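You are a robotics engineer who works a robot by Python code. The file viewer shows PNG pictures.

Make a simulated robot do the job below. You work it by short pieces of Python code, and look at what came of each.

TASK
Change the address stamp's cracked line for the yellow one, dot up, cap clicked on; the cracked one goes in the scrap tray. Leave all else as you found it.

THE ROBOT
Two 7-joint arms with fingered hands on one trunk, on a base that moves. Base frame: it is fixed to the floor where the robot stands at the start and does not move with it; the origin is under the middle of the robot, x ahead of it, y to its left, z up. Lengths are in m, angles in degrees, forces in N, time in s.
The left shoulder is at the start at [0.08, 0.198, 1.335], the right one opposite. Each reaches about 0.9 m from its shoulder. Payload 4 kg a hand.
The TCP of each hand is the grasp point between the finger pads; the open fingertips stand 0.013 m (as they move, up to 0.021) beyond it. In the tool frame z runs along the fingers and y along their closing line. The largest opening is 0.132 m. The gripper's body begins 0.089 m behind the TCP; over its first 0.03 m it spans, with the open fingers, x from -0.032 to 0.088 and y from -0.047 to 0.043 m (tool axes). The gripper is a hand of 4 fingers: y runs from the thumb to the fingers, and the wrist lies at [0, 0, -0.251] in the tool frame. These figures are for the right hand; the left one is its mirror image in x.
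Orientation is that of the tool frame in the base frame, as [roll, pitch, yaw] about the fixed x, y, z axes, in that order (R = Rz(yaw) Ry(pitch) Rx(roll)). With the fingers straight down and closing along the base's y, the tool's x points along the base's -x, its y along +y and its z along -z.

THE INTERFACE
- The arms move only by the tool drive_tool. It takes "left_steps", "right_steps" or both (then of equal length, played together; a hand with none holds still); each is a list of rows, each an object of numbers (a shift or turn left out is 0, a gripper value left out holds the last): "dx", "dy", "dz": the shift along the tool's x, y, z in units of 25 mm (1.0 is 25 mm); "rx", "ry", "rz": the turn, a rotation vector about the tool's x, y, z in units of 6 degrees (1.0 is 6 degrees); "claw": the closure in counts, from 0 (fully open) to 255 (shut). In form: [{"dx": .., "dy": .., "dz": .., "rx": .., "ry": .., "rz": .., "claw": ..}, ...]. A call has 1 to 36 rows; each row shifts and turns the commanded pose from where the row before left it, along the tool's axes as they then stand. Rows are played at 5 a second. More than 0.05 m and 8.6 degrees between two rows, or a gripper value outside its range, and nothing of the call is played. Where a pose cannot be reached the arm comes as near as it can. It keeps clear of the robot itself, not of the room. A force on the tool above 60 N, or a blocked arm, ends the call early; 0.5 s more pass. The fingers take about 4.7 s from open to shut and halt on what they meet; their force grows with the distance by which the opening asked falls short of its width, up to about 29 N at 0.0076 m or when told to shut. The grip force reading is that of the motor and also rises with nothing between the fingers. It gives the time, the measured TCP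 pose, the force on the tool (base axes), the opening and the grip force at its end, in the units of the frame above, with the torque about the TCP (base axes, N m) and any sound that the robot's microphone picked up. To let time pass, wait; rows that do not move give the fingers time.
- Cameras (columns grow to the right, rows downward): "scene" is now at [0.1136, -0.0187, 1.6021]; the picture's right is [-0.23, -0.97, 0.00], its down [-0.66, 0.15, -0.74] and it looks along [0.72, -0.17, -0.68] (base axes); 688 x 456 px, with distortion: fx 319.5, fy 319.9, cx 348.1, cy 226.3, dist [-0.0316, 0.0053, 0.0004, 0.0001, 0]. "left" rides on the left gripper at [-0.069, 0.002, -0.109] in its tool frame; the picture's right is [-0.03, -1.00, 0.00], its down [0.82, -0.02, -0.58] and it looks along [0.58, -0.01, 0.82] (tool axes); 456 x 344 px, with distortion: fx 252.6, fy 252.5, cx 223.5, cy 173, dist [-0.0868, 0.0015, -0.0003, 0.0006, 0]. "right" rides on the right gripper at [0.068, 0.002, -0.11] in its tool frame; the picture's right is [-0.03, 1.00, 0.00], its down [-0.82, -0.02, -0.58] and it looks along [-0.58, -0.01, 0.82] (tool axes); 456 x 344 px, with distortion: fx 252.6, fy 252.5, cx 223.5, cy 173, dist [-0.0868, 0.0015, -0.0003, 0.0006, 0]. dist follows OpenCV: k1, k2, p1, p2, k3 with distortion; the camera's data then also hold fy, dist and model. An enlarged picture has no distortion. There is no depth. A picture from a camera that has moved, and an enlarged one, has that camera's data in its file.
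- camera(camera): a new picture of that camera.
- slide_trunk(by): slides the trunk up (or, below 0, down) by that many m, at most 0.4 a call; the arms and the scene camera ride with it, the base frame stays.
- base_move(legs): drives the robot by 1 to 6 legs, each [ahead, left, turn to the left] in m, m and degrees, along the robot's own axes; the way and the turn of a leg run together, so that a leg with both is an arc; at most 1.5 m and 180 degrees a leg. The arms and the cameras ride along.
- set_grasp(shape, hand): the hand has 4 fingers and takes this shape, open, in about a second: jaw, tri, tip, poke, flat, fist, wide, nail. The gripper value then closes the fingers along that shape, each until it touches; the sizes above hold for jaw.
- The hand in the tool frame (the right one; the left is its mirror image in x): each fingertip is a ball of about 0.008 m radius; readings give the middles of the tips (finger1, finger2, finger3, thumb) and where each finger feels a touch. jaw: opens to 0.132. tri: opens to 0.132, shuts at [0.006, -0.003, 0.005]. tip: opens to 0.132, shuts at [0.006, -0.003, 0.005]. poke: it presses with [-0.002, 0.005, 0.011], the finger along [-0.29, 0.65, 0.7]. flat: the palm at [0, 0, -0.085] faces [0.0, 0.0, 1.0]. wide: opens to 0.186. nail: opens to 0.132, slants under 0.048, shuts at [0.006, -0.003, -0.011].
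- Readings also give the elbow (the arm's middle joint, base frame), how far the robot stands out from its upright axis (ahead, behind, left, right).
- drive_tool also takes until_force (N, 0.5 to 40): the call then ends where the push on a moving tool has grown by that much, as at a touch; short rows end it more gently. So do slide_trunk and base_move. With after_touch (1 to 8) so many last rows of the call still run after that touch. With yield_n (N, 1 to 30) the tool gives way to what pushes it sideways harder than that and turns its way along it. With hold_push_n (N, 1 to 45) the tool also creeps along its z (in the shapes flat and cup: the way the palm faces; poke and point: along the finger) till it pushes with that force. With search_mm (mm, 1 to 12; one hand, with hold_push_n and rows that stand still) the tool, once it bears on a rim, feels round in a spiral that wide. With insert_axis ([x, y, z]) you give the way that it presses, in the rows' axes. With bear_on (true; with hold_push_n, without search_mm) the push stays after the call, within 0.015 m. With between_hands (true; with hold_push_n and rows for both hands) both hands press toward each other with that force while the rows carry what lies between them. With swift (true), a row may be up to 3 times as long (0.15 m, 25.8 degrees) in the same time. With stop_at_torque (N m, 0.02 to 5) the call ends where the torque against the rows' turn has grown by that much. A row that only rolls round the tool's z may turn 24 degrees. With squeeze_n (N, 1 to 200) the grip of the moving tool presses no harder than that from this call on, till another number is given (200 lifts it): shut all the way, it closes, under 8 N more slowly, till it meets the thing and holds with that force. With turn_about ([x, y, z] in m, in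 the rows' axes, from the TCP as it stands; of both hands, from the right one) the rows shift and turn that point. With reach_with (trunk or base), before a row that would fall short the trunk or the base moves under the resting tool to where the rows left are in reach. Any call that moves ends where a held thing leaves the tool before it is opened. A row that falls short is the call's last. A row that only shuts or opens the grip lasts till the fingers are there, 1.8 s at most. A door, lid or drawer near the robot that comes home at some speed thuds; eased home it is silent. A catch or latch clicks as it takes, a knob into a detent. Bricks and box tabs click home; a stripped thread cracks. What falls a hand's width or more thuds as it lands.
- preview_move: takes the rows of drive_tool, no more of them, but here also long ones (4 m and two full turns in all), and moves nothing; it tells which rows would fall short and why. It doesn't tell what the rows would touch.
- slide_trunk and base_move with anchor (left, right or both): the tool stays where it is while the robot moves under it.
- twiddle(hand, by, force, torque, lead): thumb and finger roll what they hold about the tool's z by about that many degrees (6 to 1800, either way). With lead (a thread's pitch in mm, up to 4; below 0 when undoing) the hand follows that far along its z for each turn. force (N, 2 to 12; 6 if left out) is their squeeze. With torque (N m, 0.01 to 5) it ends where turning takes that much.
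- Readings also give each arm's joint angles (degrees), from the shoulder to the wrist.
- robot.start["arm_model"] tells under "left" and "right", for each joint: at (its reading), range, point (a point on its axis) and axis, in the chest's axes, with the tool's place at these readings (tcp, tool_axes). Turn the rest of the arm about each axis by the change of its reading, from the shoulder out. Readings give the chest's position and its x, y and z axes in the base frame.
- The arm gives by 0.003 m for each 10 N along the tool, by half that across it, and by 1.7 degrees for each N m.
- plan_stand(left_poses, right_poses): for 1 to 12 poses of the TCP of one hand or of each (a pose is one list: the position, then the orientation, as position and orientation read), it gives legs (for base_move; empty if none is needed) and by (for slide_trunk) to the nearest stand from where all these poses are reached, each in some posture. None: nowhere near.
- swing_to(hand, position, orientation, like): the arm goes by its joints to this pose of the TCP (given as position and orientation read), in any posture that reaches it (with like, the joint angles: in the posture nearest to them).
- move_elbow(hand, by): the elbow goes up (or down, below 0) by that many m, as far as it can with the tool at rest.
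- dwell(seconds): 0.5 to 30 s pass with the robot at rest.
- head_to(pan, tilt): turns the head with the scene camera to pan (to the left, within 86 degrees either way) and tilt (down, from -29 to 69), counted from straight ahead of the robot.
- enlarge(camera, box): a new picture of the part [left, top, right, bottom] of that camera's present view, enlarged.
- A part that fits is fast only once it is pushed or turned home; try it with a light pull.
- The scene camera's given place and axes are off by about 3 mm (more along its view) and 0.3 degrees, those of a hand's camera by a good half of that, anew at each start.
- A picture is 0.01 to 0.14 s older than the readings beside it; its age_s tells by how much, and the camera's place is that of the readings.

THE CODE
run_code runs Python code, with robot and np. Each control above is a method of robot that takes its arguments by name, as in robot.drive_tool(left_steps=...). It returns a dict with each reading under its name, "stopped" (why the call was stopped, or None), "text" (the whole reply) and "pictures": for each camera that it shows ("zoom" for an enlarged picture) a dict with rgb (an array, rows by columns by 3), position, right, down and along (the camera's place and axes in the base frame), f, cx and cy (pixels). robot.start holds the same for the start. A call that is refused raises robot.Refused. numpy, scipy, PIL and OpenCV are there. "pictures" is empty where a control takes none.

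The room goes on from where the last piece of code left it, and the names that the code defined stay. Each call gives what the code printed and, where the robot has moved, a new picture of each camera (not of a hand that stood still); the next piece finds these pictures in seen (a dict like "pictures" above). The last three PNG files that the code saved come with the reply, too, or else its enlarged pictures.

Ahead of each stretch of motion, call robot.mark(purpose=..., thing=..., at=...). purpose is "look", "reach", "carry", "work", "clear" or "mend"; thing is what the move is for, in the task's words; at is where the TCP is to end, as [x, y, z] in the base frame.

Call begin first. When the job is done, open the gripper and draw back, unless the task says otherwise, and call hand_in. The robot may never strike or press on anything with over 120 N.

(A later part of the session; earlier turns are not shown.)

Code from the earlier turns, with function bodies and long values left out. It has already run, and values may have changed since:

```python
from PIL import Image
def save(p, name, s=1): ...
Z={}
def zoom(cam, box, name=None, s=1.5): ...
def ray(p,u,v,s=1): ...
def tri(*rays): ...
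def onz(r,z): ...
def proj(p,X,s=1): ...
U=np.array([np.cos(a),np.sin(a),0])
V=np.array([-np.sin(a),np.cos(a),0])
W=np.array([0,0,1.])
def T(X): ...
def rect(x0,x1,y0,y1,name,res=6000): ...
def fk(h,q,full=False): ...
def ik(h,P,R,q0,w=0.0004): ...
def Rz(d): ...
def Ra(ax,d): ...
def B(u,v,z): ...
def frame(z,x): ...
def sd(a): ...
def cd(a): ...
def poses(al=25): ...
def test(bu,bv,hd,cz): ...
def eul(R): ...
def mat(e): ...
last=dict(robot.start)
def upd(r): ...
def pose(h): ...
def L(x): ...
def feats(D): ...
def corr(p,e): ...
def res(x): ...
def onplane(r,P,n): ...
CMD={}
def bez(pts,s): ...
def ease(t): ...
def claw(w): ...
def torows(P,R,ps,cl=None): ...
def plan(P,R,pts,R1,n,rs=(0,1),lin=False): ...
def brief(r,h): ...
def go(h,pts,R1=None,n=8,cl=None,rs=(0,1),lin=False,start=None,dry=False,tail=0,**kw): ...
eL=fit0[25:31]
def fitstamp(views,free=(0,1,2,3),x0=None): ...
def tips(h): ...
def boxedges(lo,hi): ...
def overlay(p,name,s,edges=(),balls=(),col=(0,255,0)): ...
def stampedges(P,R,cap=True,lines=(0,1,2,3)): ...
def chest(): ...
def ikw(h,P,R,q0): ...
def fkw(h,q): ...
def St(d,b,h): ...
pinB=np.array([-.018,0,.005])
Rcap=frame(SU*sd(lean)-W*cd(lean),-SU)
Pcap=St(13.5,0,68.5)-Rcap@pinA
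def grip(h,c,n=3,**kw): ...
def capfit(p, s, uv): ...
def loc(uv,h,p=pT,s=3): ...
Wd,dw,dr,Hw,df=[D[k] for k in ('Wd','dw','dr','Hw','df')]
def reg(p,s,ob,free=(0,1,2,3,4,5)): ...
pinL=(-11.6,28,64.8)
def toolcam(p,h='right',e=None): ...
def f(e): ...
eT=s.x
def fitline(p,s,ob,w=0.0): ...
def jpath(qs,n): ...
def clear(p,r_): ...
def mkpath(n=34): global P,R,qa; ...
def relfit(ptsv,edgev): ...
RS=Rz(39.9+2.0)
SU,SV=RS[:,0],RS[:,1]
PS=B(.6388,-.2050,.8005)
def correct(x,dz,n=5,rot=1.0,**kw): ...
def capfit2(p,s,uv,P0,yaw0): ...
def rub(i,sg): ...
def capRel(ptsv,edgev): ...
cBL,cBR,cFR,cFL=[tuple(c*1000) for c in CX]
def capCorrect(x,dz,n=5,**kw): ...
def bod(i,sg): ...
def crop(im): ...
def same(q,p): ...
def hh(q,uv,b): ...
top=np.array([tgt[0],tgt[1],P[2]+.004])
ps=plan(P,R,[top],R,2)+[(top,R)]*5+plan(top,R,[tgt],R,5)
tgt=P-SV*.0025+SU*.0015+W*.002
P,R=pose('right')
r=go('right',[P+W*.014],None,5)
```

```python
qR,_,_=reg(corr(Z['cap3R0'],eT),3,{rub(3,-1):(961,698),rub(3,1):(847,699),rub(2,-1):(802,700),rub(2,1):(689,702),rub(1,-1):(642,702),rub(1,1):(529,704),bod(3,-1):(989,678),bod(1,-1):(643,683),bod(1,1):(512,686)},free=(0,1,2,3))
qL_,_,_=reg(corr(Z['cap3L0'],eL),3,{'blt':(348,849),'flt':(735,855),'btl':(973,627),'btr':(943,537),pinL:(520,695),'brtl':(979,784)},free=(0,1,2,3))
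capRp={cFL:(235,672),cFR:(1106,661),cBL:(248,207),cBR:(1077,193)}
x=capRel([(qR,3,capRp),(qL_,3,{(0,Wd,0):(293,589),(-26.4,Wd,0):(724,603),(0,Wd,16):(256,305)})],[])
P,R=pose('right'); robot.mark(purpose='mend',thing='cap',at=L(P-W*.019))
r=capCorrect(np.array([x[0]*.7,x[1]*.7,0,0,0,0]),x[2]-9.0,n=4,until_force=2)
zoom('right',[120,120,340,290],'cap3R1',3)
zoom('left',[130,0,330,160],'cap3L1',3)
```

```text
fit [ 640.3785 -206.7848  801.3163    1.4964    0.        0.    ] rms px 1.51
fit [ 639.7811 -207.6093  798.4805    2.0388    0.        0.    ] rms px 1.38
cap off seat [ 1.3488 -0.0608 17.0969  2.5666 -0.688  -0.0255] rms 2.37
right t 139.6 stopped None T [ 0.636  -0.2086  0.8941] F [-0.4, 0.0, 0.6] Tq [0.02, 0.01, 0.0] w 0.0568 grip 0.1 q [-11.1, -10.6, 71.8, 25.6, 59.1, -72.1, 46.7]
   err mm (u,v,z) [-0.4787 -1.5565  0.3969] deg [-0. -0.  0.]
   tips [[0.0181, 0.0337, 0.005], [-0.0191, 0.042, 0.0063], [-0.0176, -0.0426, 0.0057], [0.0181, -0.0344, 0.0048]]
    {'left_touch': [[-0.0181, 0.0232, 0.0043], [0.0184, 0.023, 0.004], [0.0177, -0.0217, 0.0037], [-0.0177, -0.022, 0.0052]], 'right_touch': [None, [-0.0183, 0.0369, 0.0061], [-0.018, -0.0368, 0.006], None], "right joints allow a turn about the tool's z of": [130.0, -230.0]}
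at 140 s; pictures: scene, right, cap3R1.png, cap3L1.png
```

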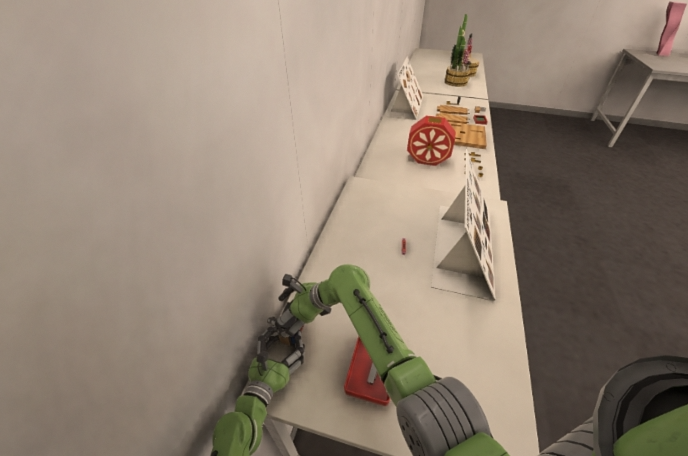

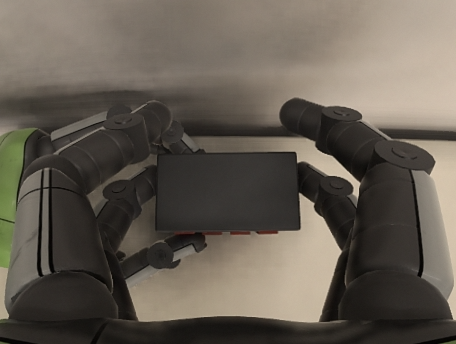

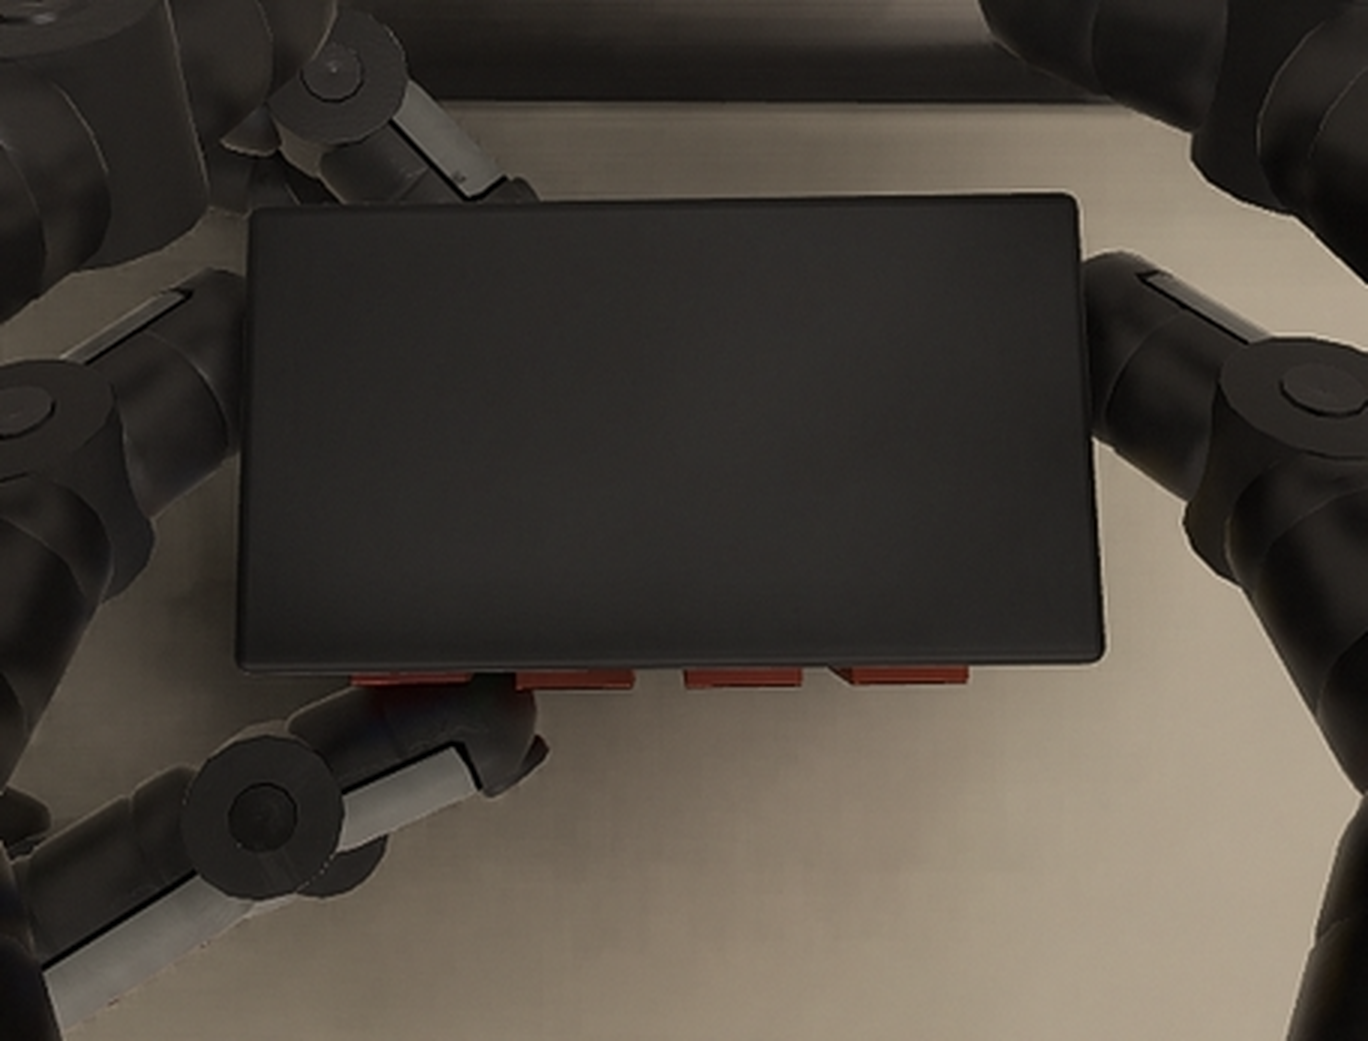

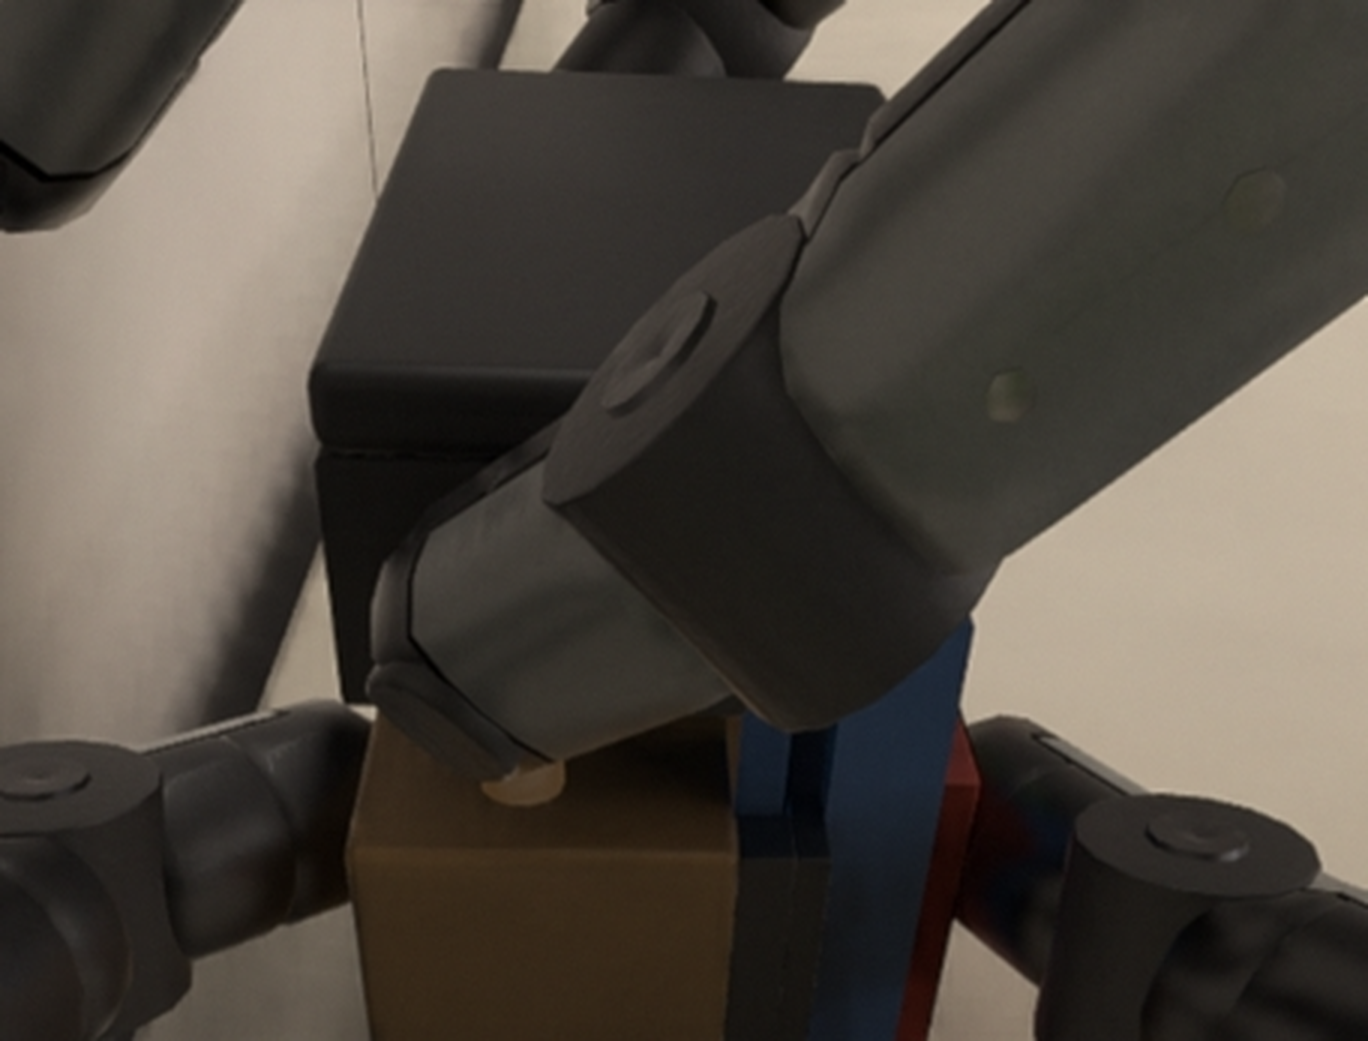

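```python
qR,_,_=reg(corr(Z['cap3R1'],eT),3,{rub(3,-1):(969,683),rub(3,1):(851,685),rub(2,-1):(803,686),rub(2,1):(685,688),rub(1,-1):(635,688),rub(1,1):(517,690)},free=(0,1,2,3))
x=capRel([(qR,3,capRp),(qL_,3,{(0,Wd,0):(342,702),(0,Wd,16):(313,453)})],[(qL_,3,{((0,-35.5,21.5),(-40,-35.5,21.5)):[(450,69),(860,84)]})])
P,R=pose('right'); c=P+RS@np.array([-x[0],-x[1],0])/1000
ps=[(c-W*.0008,R),(c-W*.002,R)]+[(c-W*(.002+(x[2]+1.5-2)/1000*i/6),R) for i in range(1,7)]; ps+=[ps[-1]]*3
r=upd(robot.drive_tool(right_steps=torows(P,R,ps))); CMD['right']=ps[-1]; brief(r,'right')
zoom('right',[120,120,340,290],'cap3R2',3)
zoom('left',[130,0,330,160],'cap3L2',3)
```

```text
fit [ 640.0181 -205.4868  800.7016    1.6639    0.        0.    ] rms px 0.5
cap off seat [-0.6771 -0.9836 10.4958  0.2122 -0.5878 -0.1446] rms 3.04
right t 142.0 stopped None T [ 0.637 -0.207  0.885] F [-1.0, 1.0, 2.1] Tq [-0.01, 0.0, 0.01] w 0.0568 grip 0.1 q [-11.3, -9.9, 70.2, 25.3, 59.0, -70.8, 45.5]
   err mm (u,v,z) [0.423  0.5793 2.8958] deg [-0.  -0.   0.1]
   tips [[0.0181, 0.0337, 0.005], [-0.0191, 0.042, 0.0063], [-0.0176, -0.0426, 0.0057], [0.0181, -0.0344, 0.0048]]
    {'left_mean force': [0.87, 0.27, 3.01], 'left_touch': [[-0.018, 0.0227, 0.0035], [0.0171, 0.0231, 0.0044], [0.0181, -0.0214, 0.004], [-0.0177, -0.0217, 0.0053]], 'right_mean force': [-0.27, 0.22, 2.85], 'right_touch': [None, [-0.0187, 0.0378, 0.006], [-0.0178, -0.037, 0.0063], None], "right joints allow a turn about the tool's z of": [130.0, -230.0]}
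at 142 s; pictures: scene, right, cap3R2.png, cap3L2.png
```

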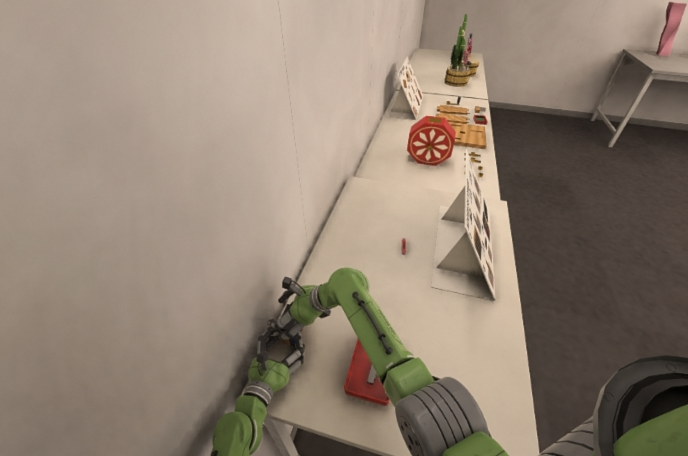

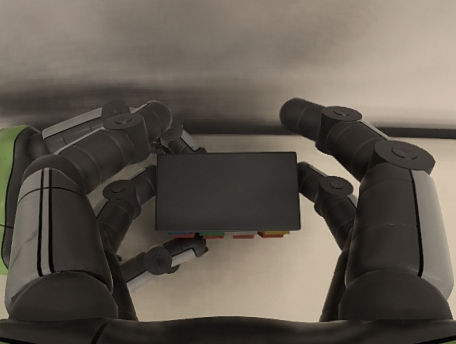

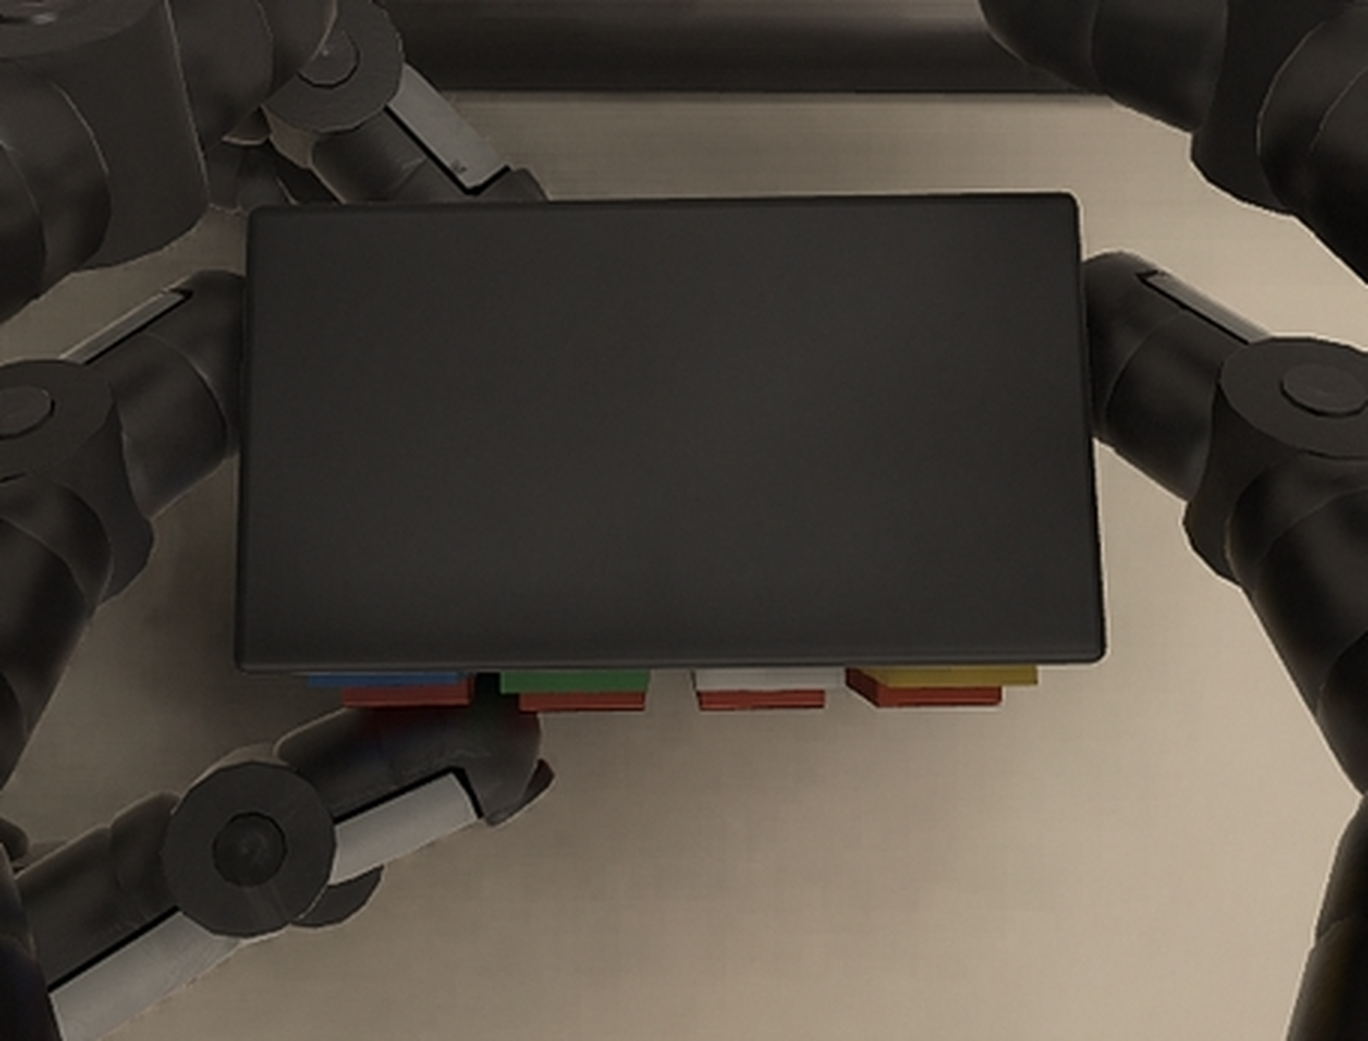

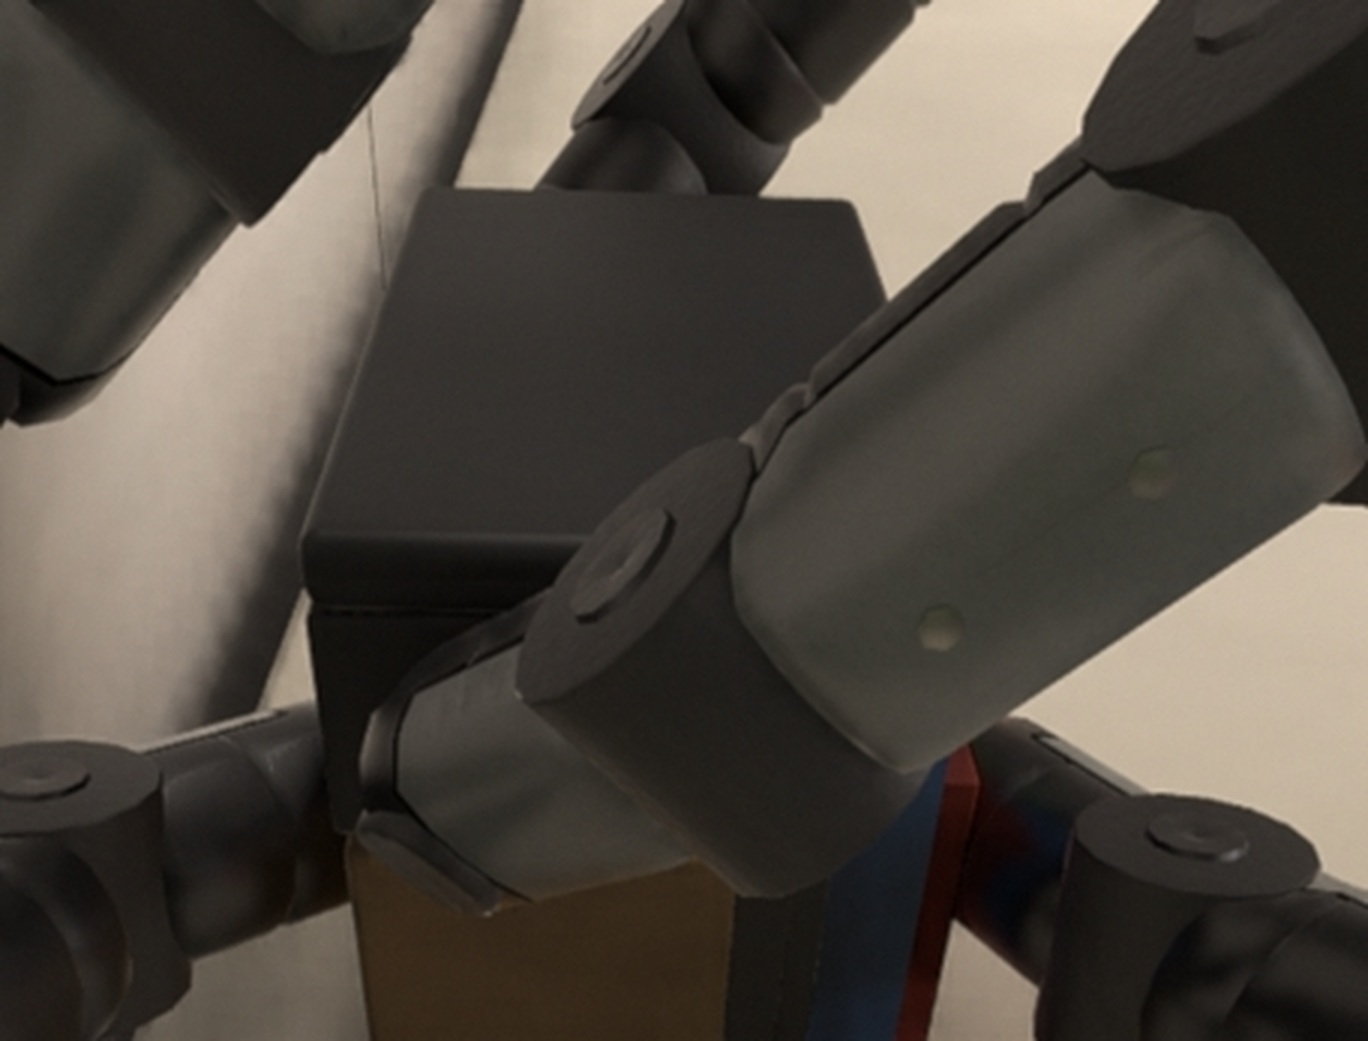

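```python
print(last.keys())
print(last['text'][:3000])
zoom('left',[130,0,330,160],'a.png',3)
zoom('right',[120,120,340,290],'b.png',3)
zoom('scene',[265,298,318,350],'c.png',2)
```

```text
dict_keys(['stopped', 'text', 'time_s', 'left_position', 'left_orientation', 'left_ft_force', 'left_torque', 'left_gripper_width', 'left_finger_force', 'left_shape', 'left_fingertips', 'left_joint angles', 'left_elbow', 'right_position', 'right_orientation', 'right_ft_force', 'right_torque', 'right_gripper_width', 'right_finger_force', 'right_shape', 'right_fingertips', 'right_joint angles', 'right_elbow', 'trunk travel left (down, up)', 'robot x, y, heading', 'stands out', 'chest position', 'chest axes', 'head pan, tilt', 'pictures', 'arm_model', "left joints allow a turn about the tool's z of", 'left_mean force', 'left_touch', 'right_mean force', "right joints allow a turn about the tool's z of", 'right_touch', 'heard', 'stopped in row 7 (right hand)', 'stopped in row 9 (right hand)'])
time_s: 142.0
left_position: [0.9246, 0.0159, 0.834]
left_orientation: [-179.5, 80.1, 131.4]
left_ft_force: [1.4, -0.3, 3.2]
left_mean force: [0.87, 0.27, 3.01]
left_torque: [-0.02, 0.01, 0.02]
left_gripper_width: 0.0396
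left_finger_force: 25.8
left_shape: jaw
left_fingertips: [[-0.0175, 0.0273, 0.0051], [0.0183, 0.027, 0.0035], [0.0183, -0.0258, 0.0036], [-0.0183, -0.0264, 0.0051]]
left_touch: [[-0.018, 0.0227, 0.0035], [0.0171, 0.0231, 0.0044], [0.0181, -0.0214, 0.004], [-0.0177, -0.0217, 0.0053]]
left_joint angles: [-9.0, -14.9, 11.4, 75.0, 118.7, -23.4, -21.5]
left_elbow: [0.521, 0.3473, 1.0117]
right_position: [0.9595, 0.0078, 0.885]
right_orientation: [179.4, -44.9, 41.9]
right_ft_force: [-1.0, 1.0, 2.1]
right_mean force: [-0.27, 0.22, 2.85]
right_torque: [-0.01, 0.0, 0.01]
right_gripper_width: 0.0568
right_finger_force: 0.1
right_shape: jaw
right_fingertips: [[0.0181, 0.0337, 0.005], [-0.0191, 0.042, 0.0063], [-0.0176, -0.0426, 0.0057], [0.0181, -0.0344, 0.0048]]
right_touch: [-, [-0.0187, 0.0378, 0.006], [-0.0178, -0.037, 0.0063], -]
right_joint angles: [-11.3, -9.9, 70.2, 25.3, 59.0, -70.8, 45.5]
right_elbow: [0.5299, -0.0541, 1.1245]
right joints allow a turn about the tool's z of: [130.0, -230.0]
trunk travel left (down, up): [-0.75, 0.09]
robot x, y, heading: [0.3895, 0.1822, -21.3]
stands out: [0.648, 0.275, 0.276, 0.277]
chest position: [0.394, 0.1812, 1.3405]
chest axes: [[0.9318, -0.363, -0.0011], [0.363, 0.9318, -0.0002], [0.0011, -0.0002, 1.0]]
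head pan, tilt: [-13.1, 42.5]
at 142 s; pictures: a.png.png, b.png.png, c.png.png
```

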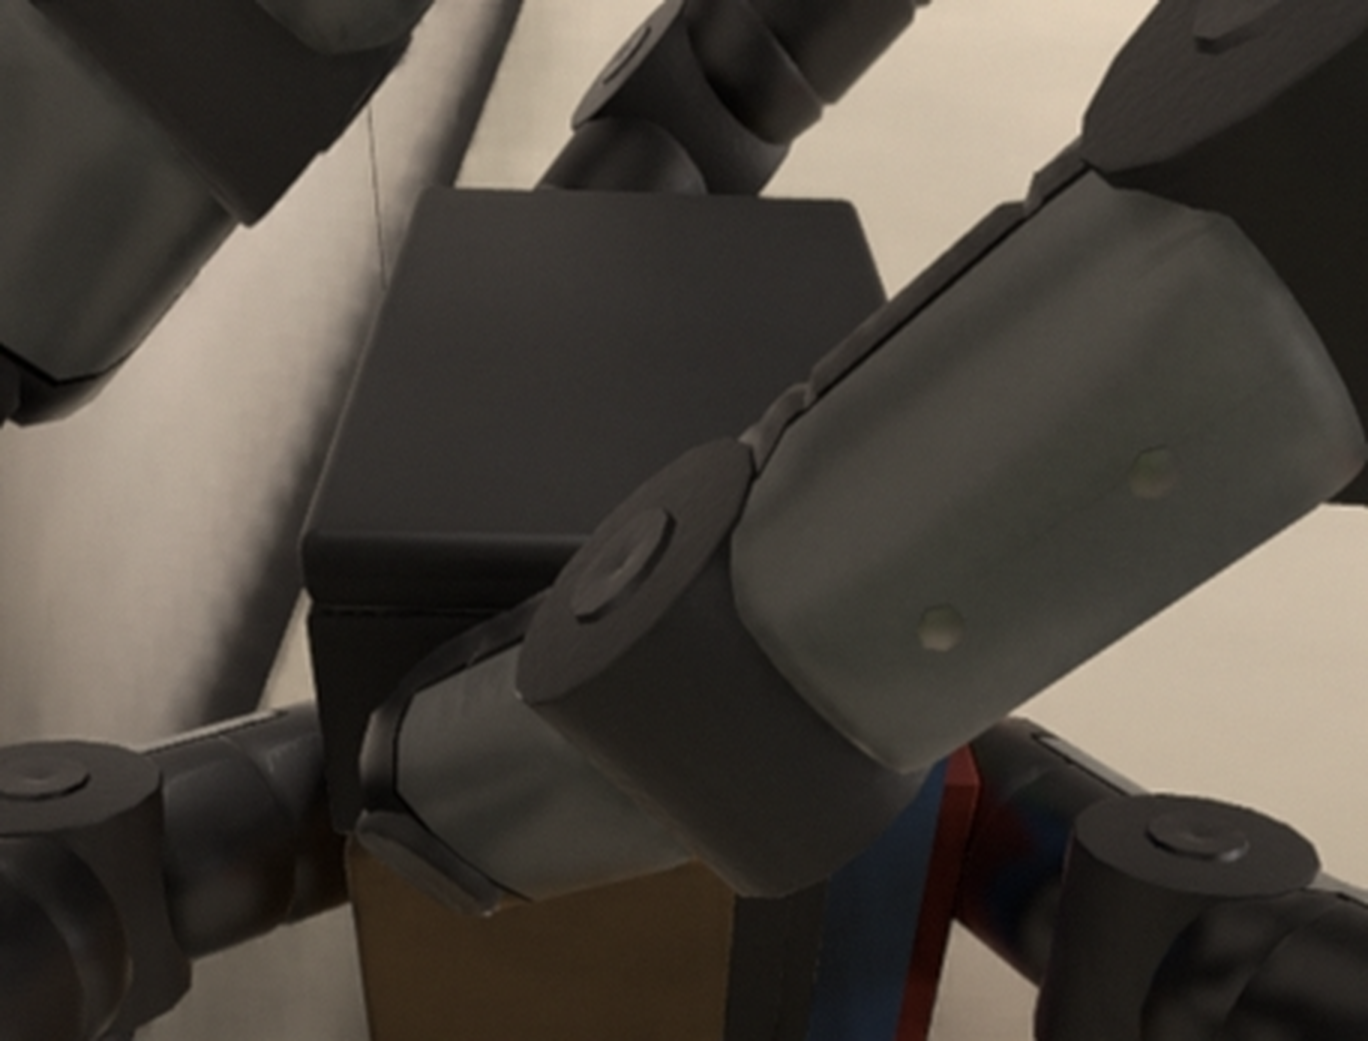

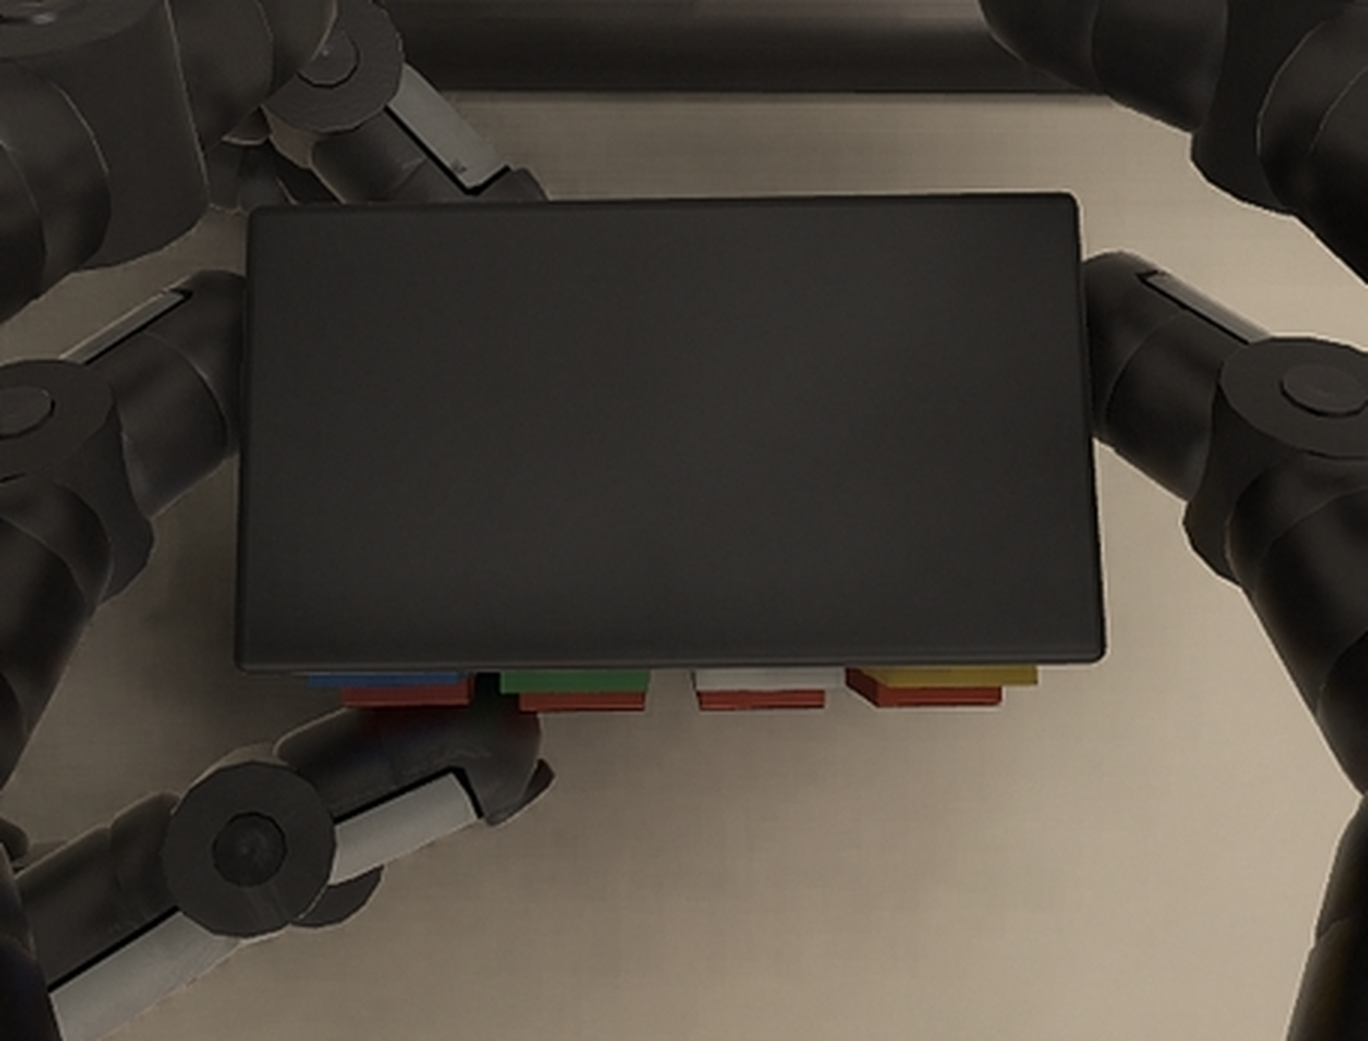

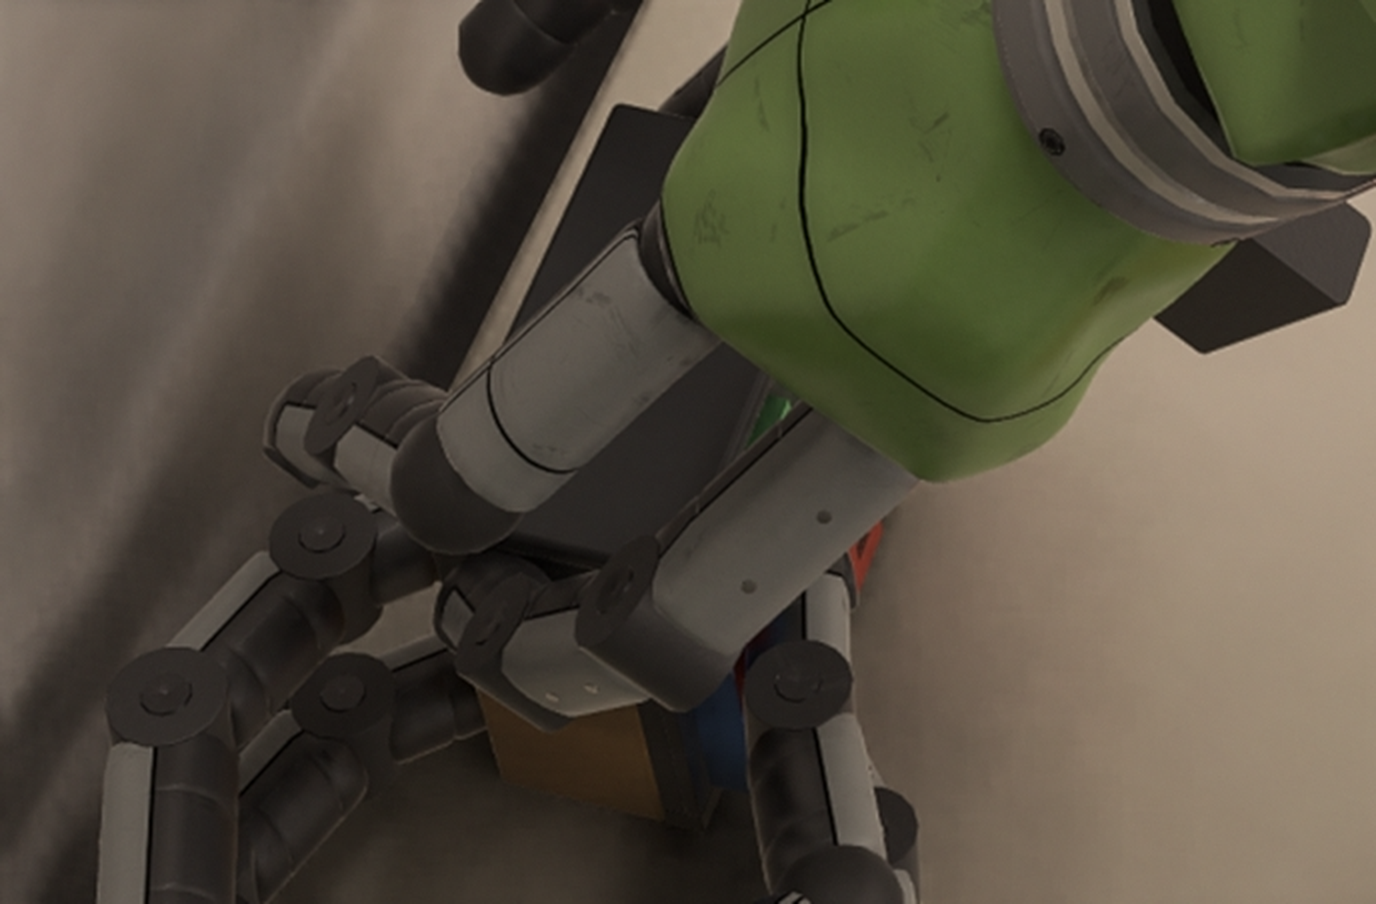

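```python
import os
save(Z['topL'],'v1.png',2.5); save(Z['seatL'],'v2.png',2.5); Image.open('cmp.png').save('v3.png')
print(os.getcwd())
```

```text
/workdir/runs/start0
at 142 s; pictures: v1.png, v2.png, v3.png
```

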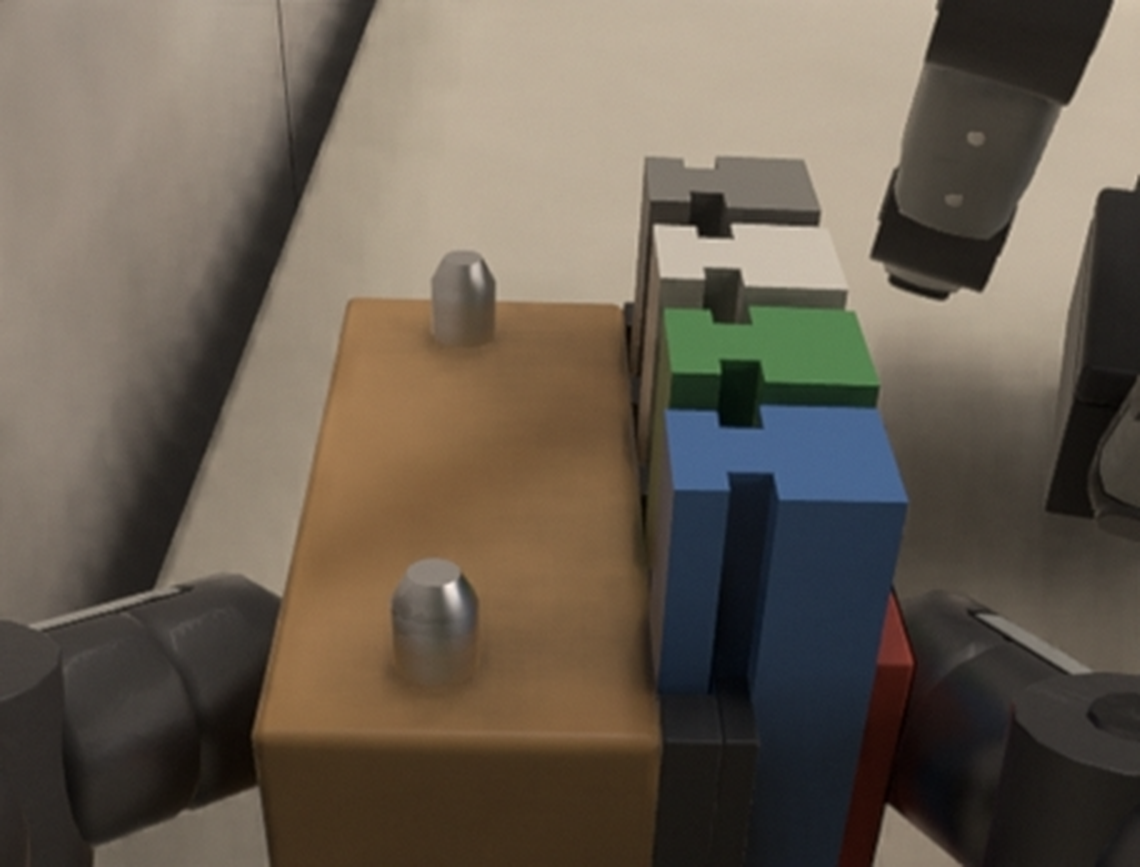

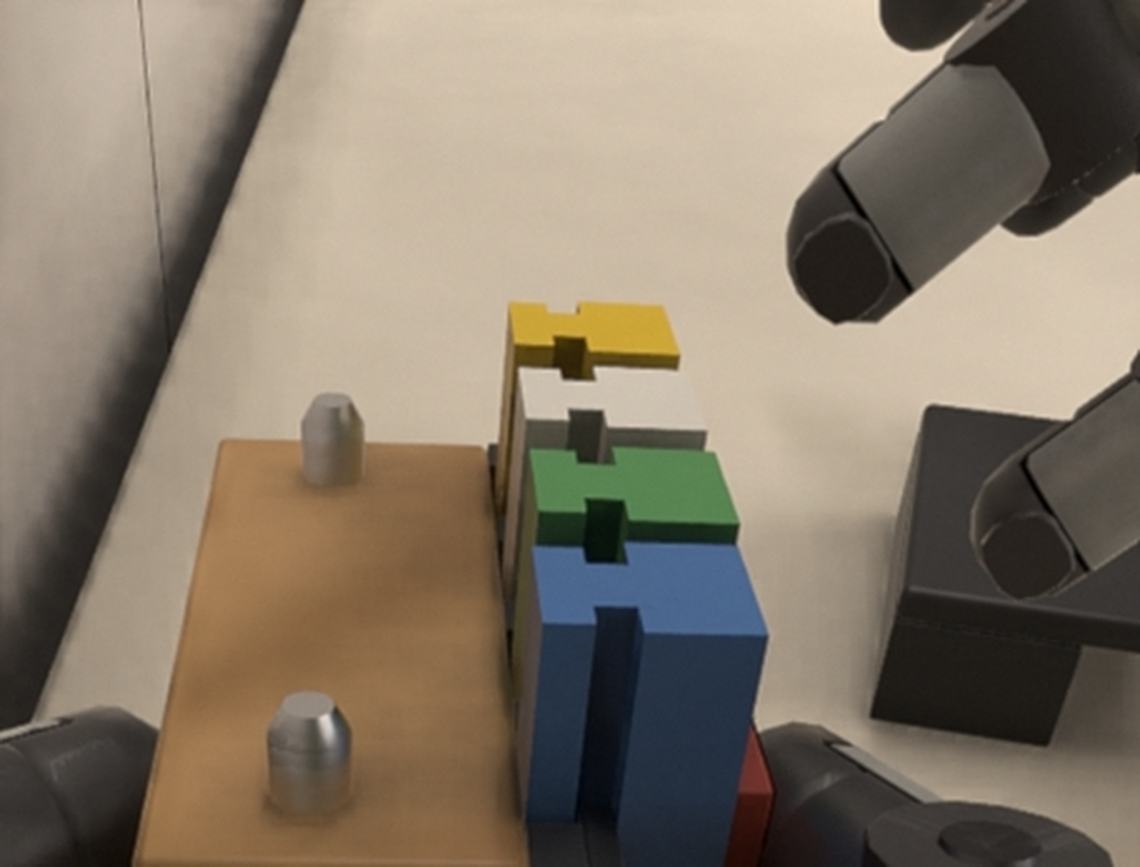

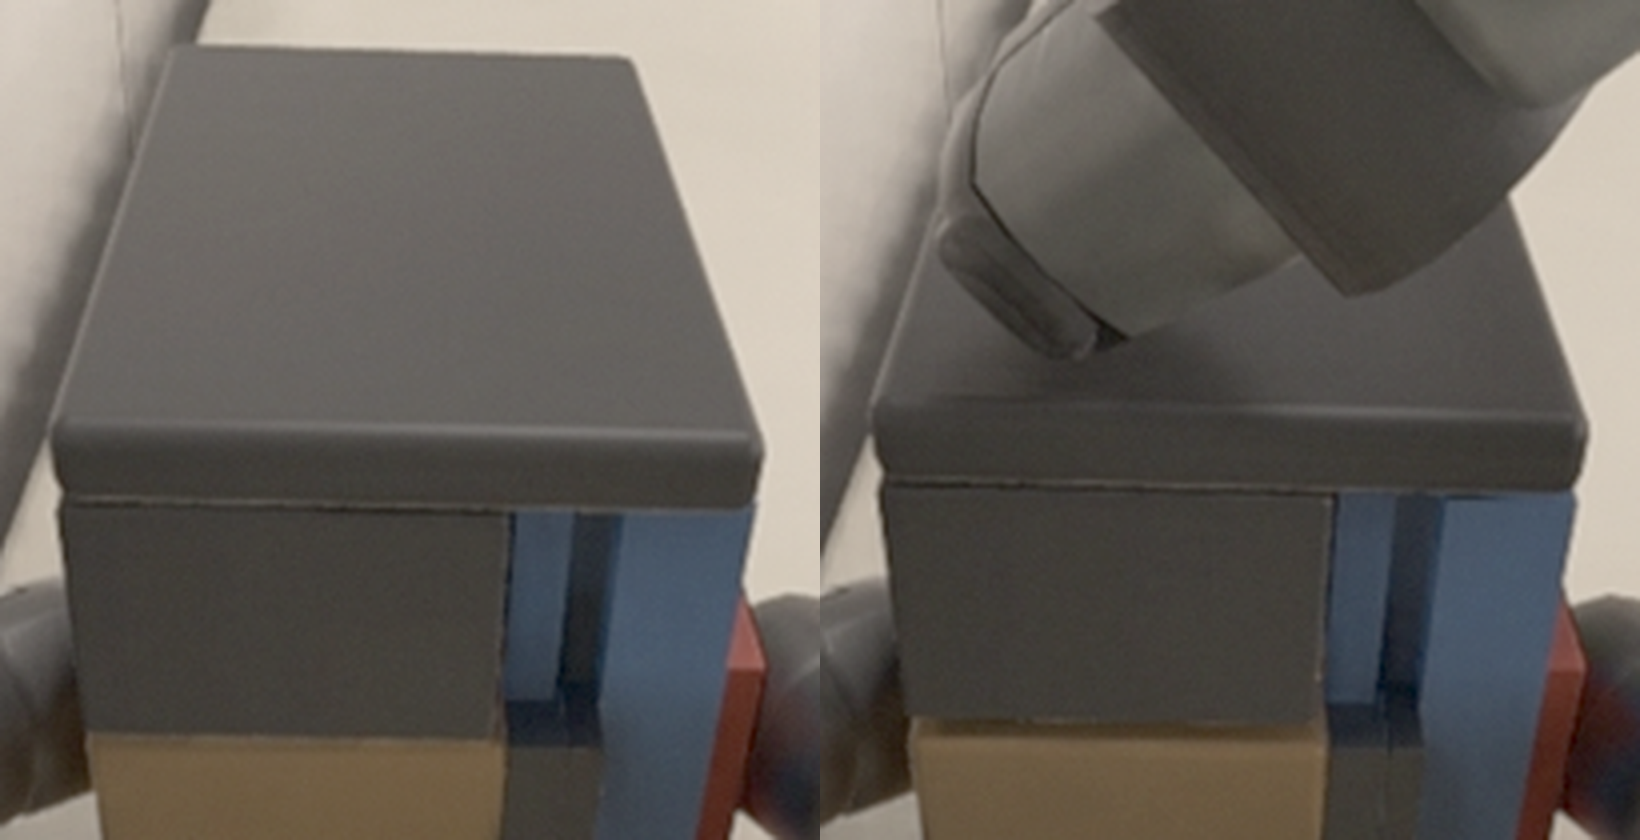

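```python
print('orig cap grasp z,x in table axes', np.array([U,V,W])@Rcap[:,2], np.array([U,V,W])@Rcap[:,0], T(Pcap))
P,R=pose('right'); print('cmd-actual mm',1000*(T(CMD['right'][0])-T(P)))
tgt=P-0.003*W
robot.mark(purpose='work',thing='cap',at=L(tgt))
r=go('right',[tgt],n=3,lin=True,tail=5)
print(r.get('right_mean force'), r.get('heard'), r.get('left_ft_force'), r.get('right_touch'))
zoom('left',[130,0,330,160],'cap3L3',3)
zoom('right',[120,120,340,290],'cap3R3',3);
```

```text
orig cap grasp z,x in table axes [ 0.342   0.0042 -0.9397] [-0.9396 -0.0115 -0.342 ] [ 0.6403 -0.2065  0.8802]
cmd-actual mm [-0.423  -0.5793 -2.8958]
right t 143.7 stopped None T [ 0.6372 -0.2073  0.8845] F [-0.9, 0.8, 6.7] Tq [-0.07, 0.07, 0.01] w 0.0568 grip 0.0 q [-11.3, -9.7, 69.9, 25.2, 59.0, -70.5, 45.3]
   err mm (u,v,z) [ 0.166  -0.2692  2.5   ] deg [-0.0637 -0.2023 -0.0707]
   tips [[0.0181, 0.0337, 0.005], [-0.0191, 0.042, 0.0063], [-0.0176, -0.0426, 0.0057], [0.0181, -0.0344, 0.0048]]
    {'left_mean force': [1.56, 0.33, 3.19], 'left_touch': [[-0.0179, 0.0231, 0.0041], [0.0181, 0.0226, 0.0035], [0.018, -0.0219, 0.0039], [-0.0171, -0.0216, 0.004]], 'right_mean force': [-0.45, 0.19, 7.31], 'right_touch': [None, [-0.018, 0.0373, 0.0061], [-0.018, -0.0373, 0.0058], None], "right joints allow a turn about the tool's z of": [130.0, -230.0]}
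[-0.45, 0.19, 7.31] None [1.8, -0.3, 3.5] [None, [-0.018, 0.0373, 0.0061], [-0.018, -0.0373, 0.0058], None]
at 144 s; pictures: scene, cap3L3.png, cap3R3.png
```

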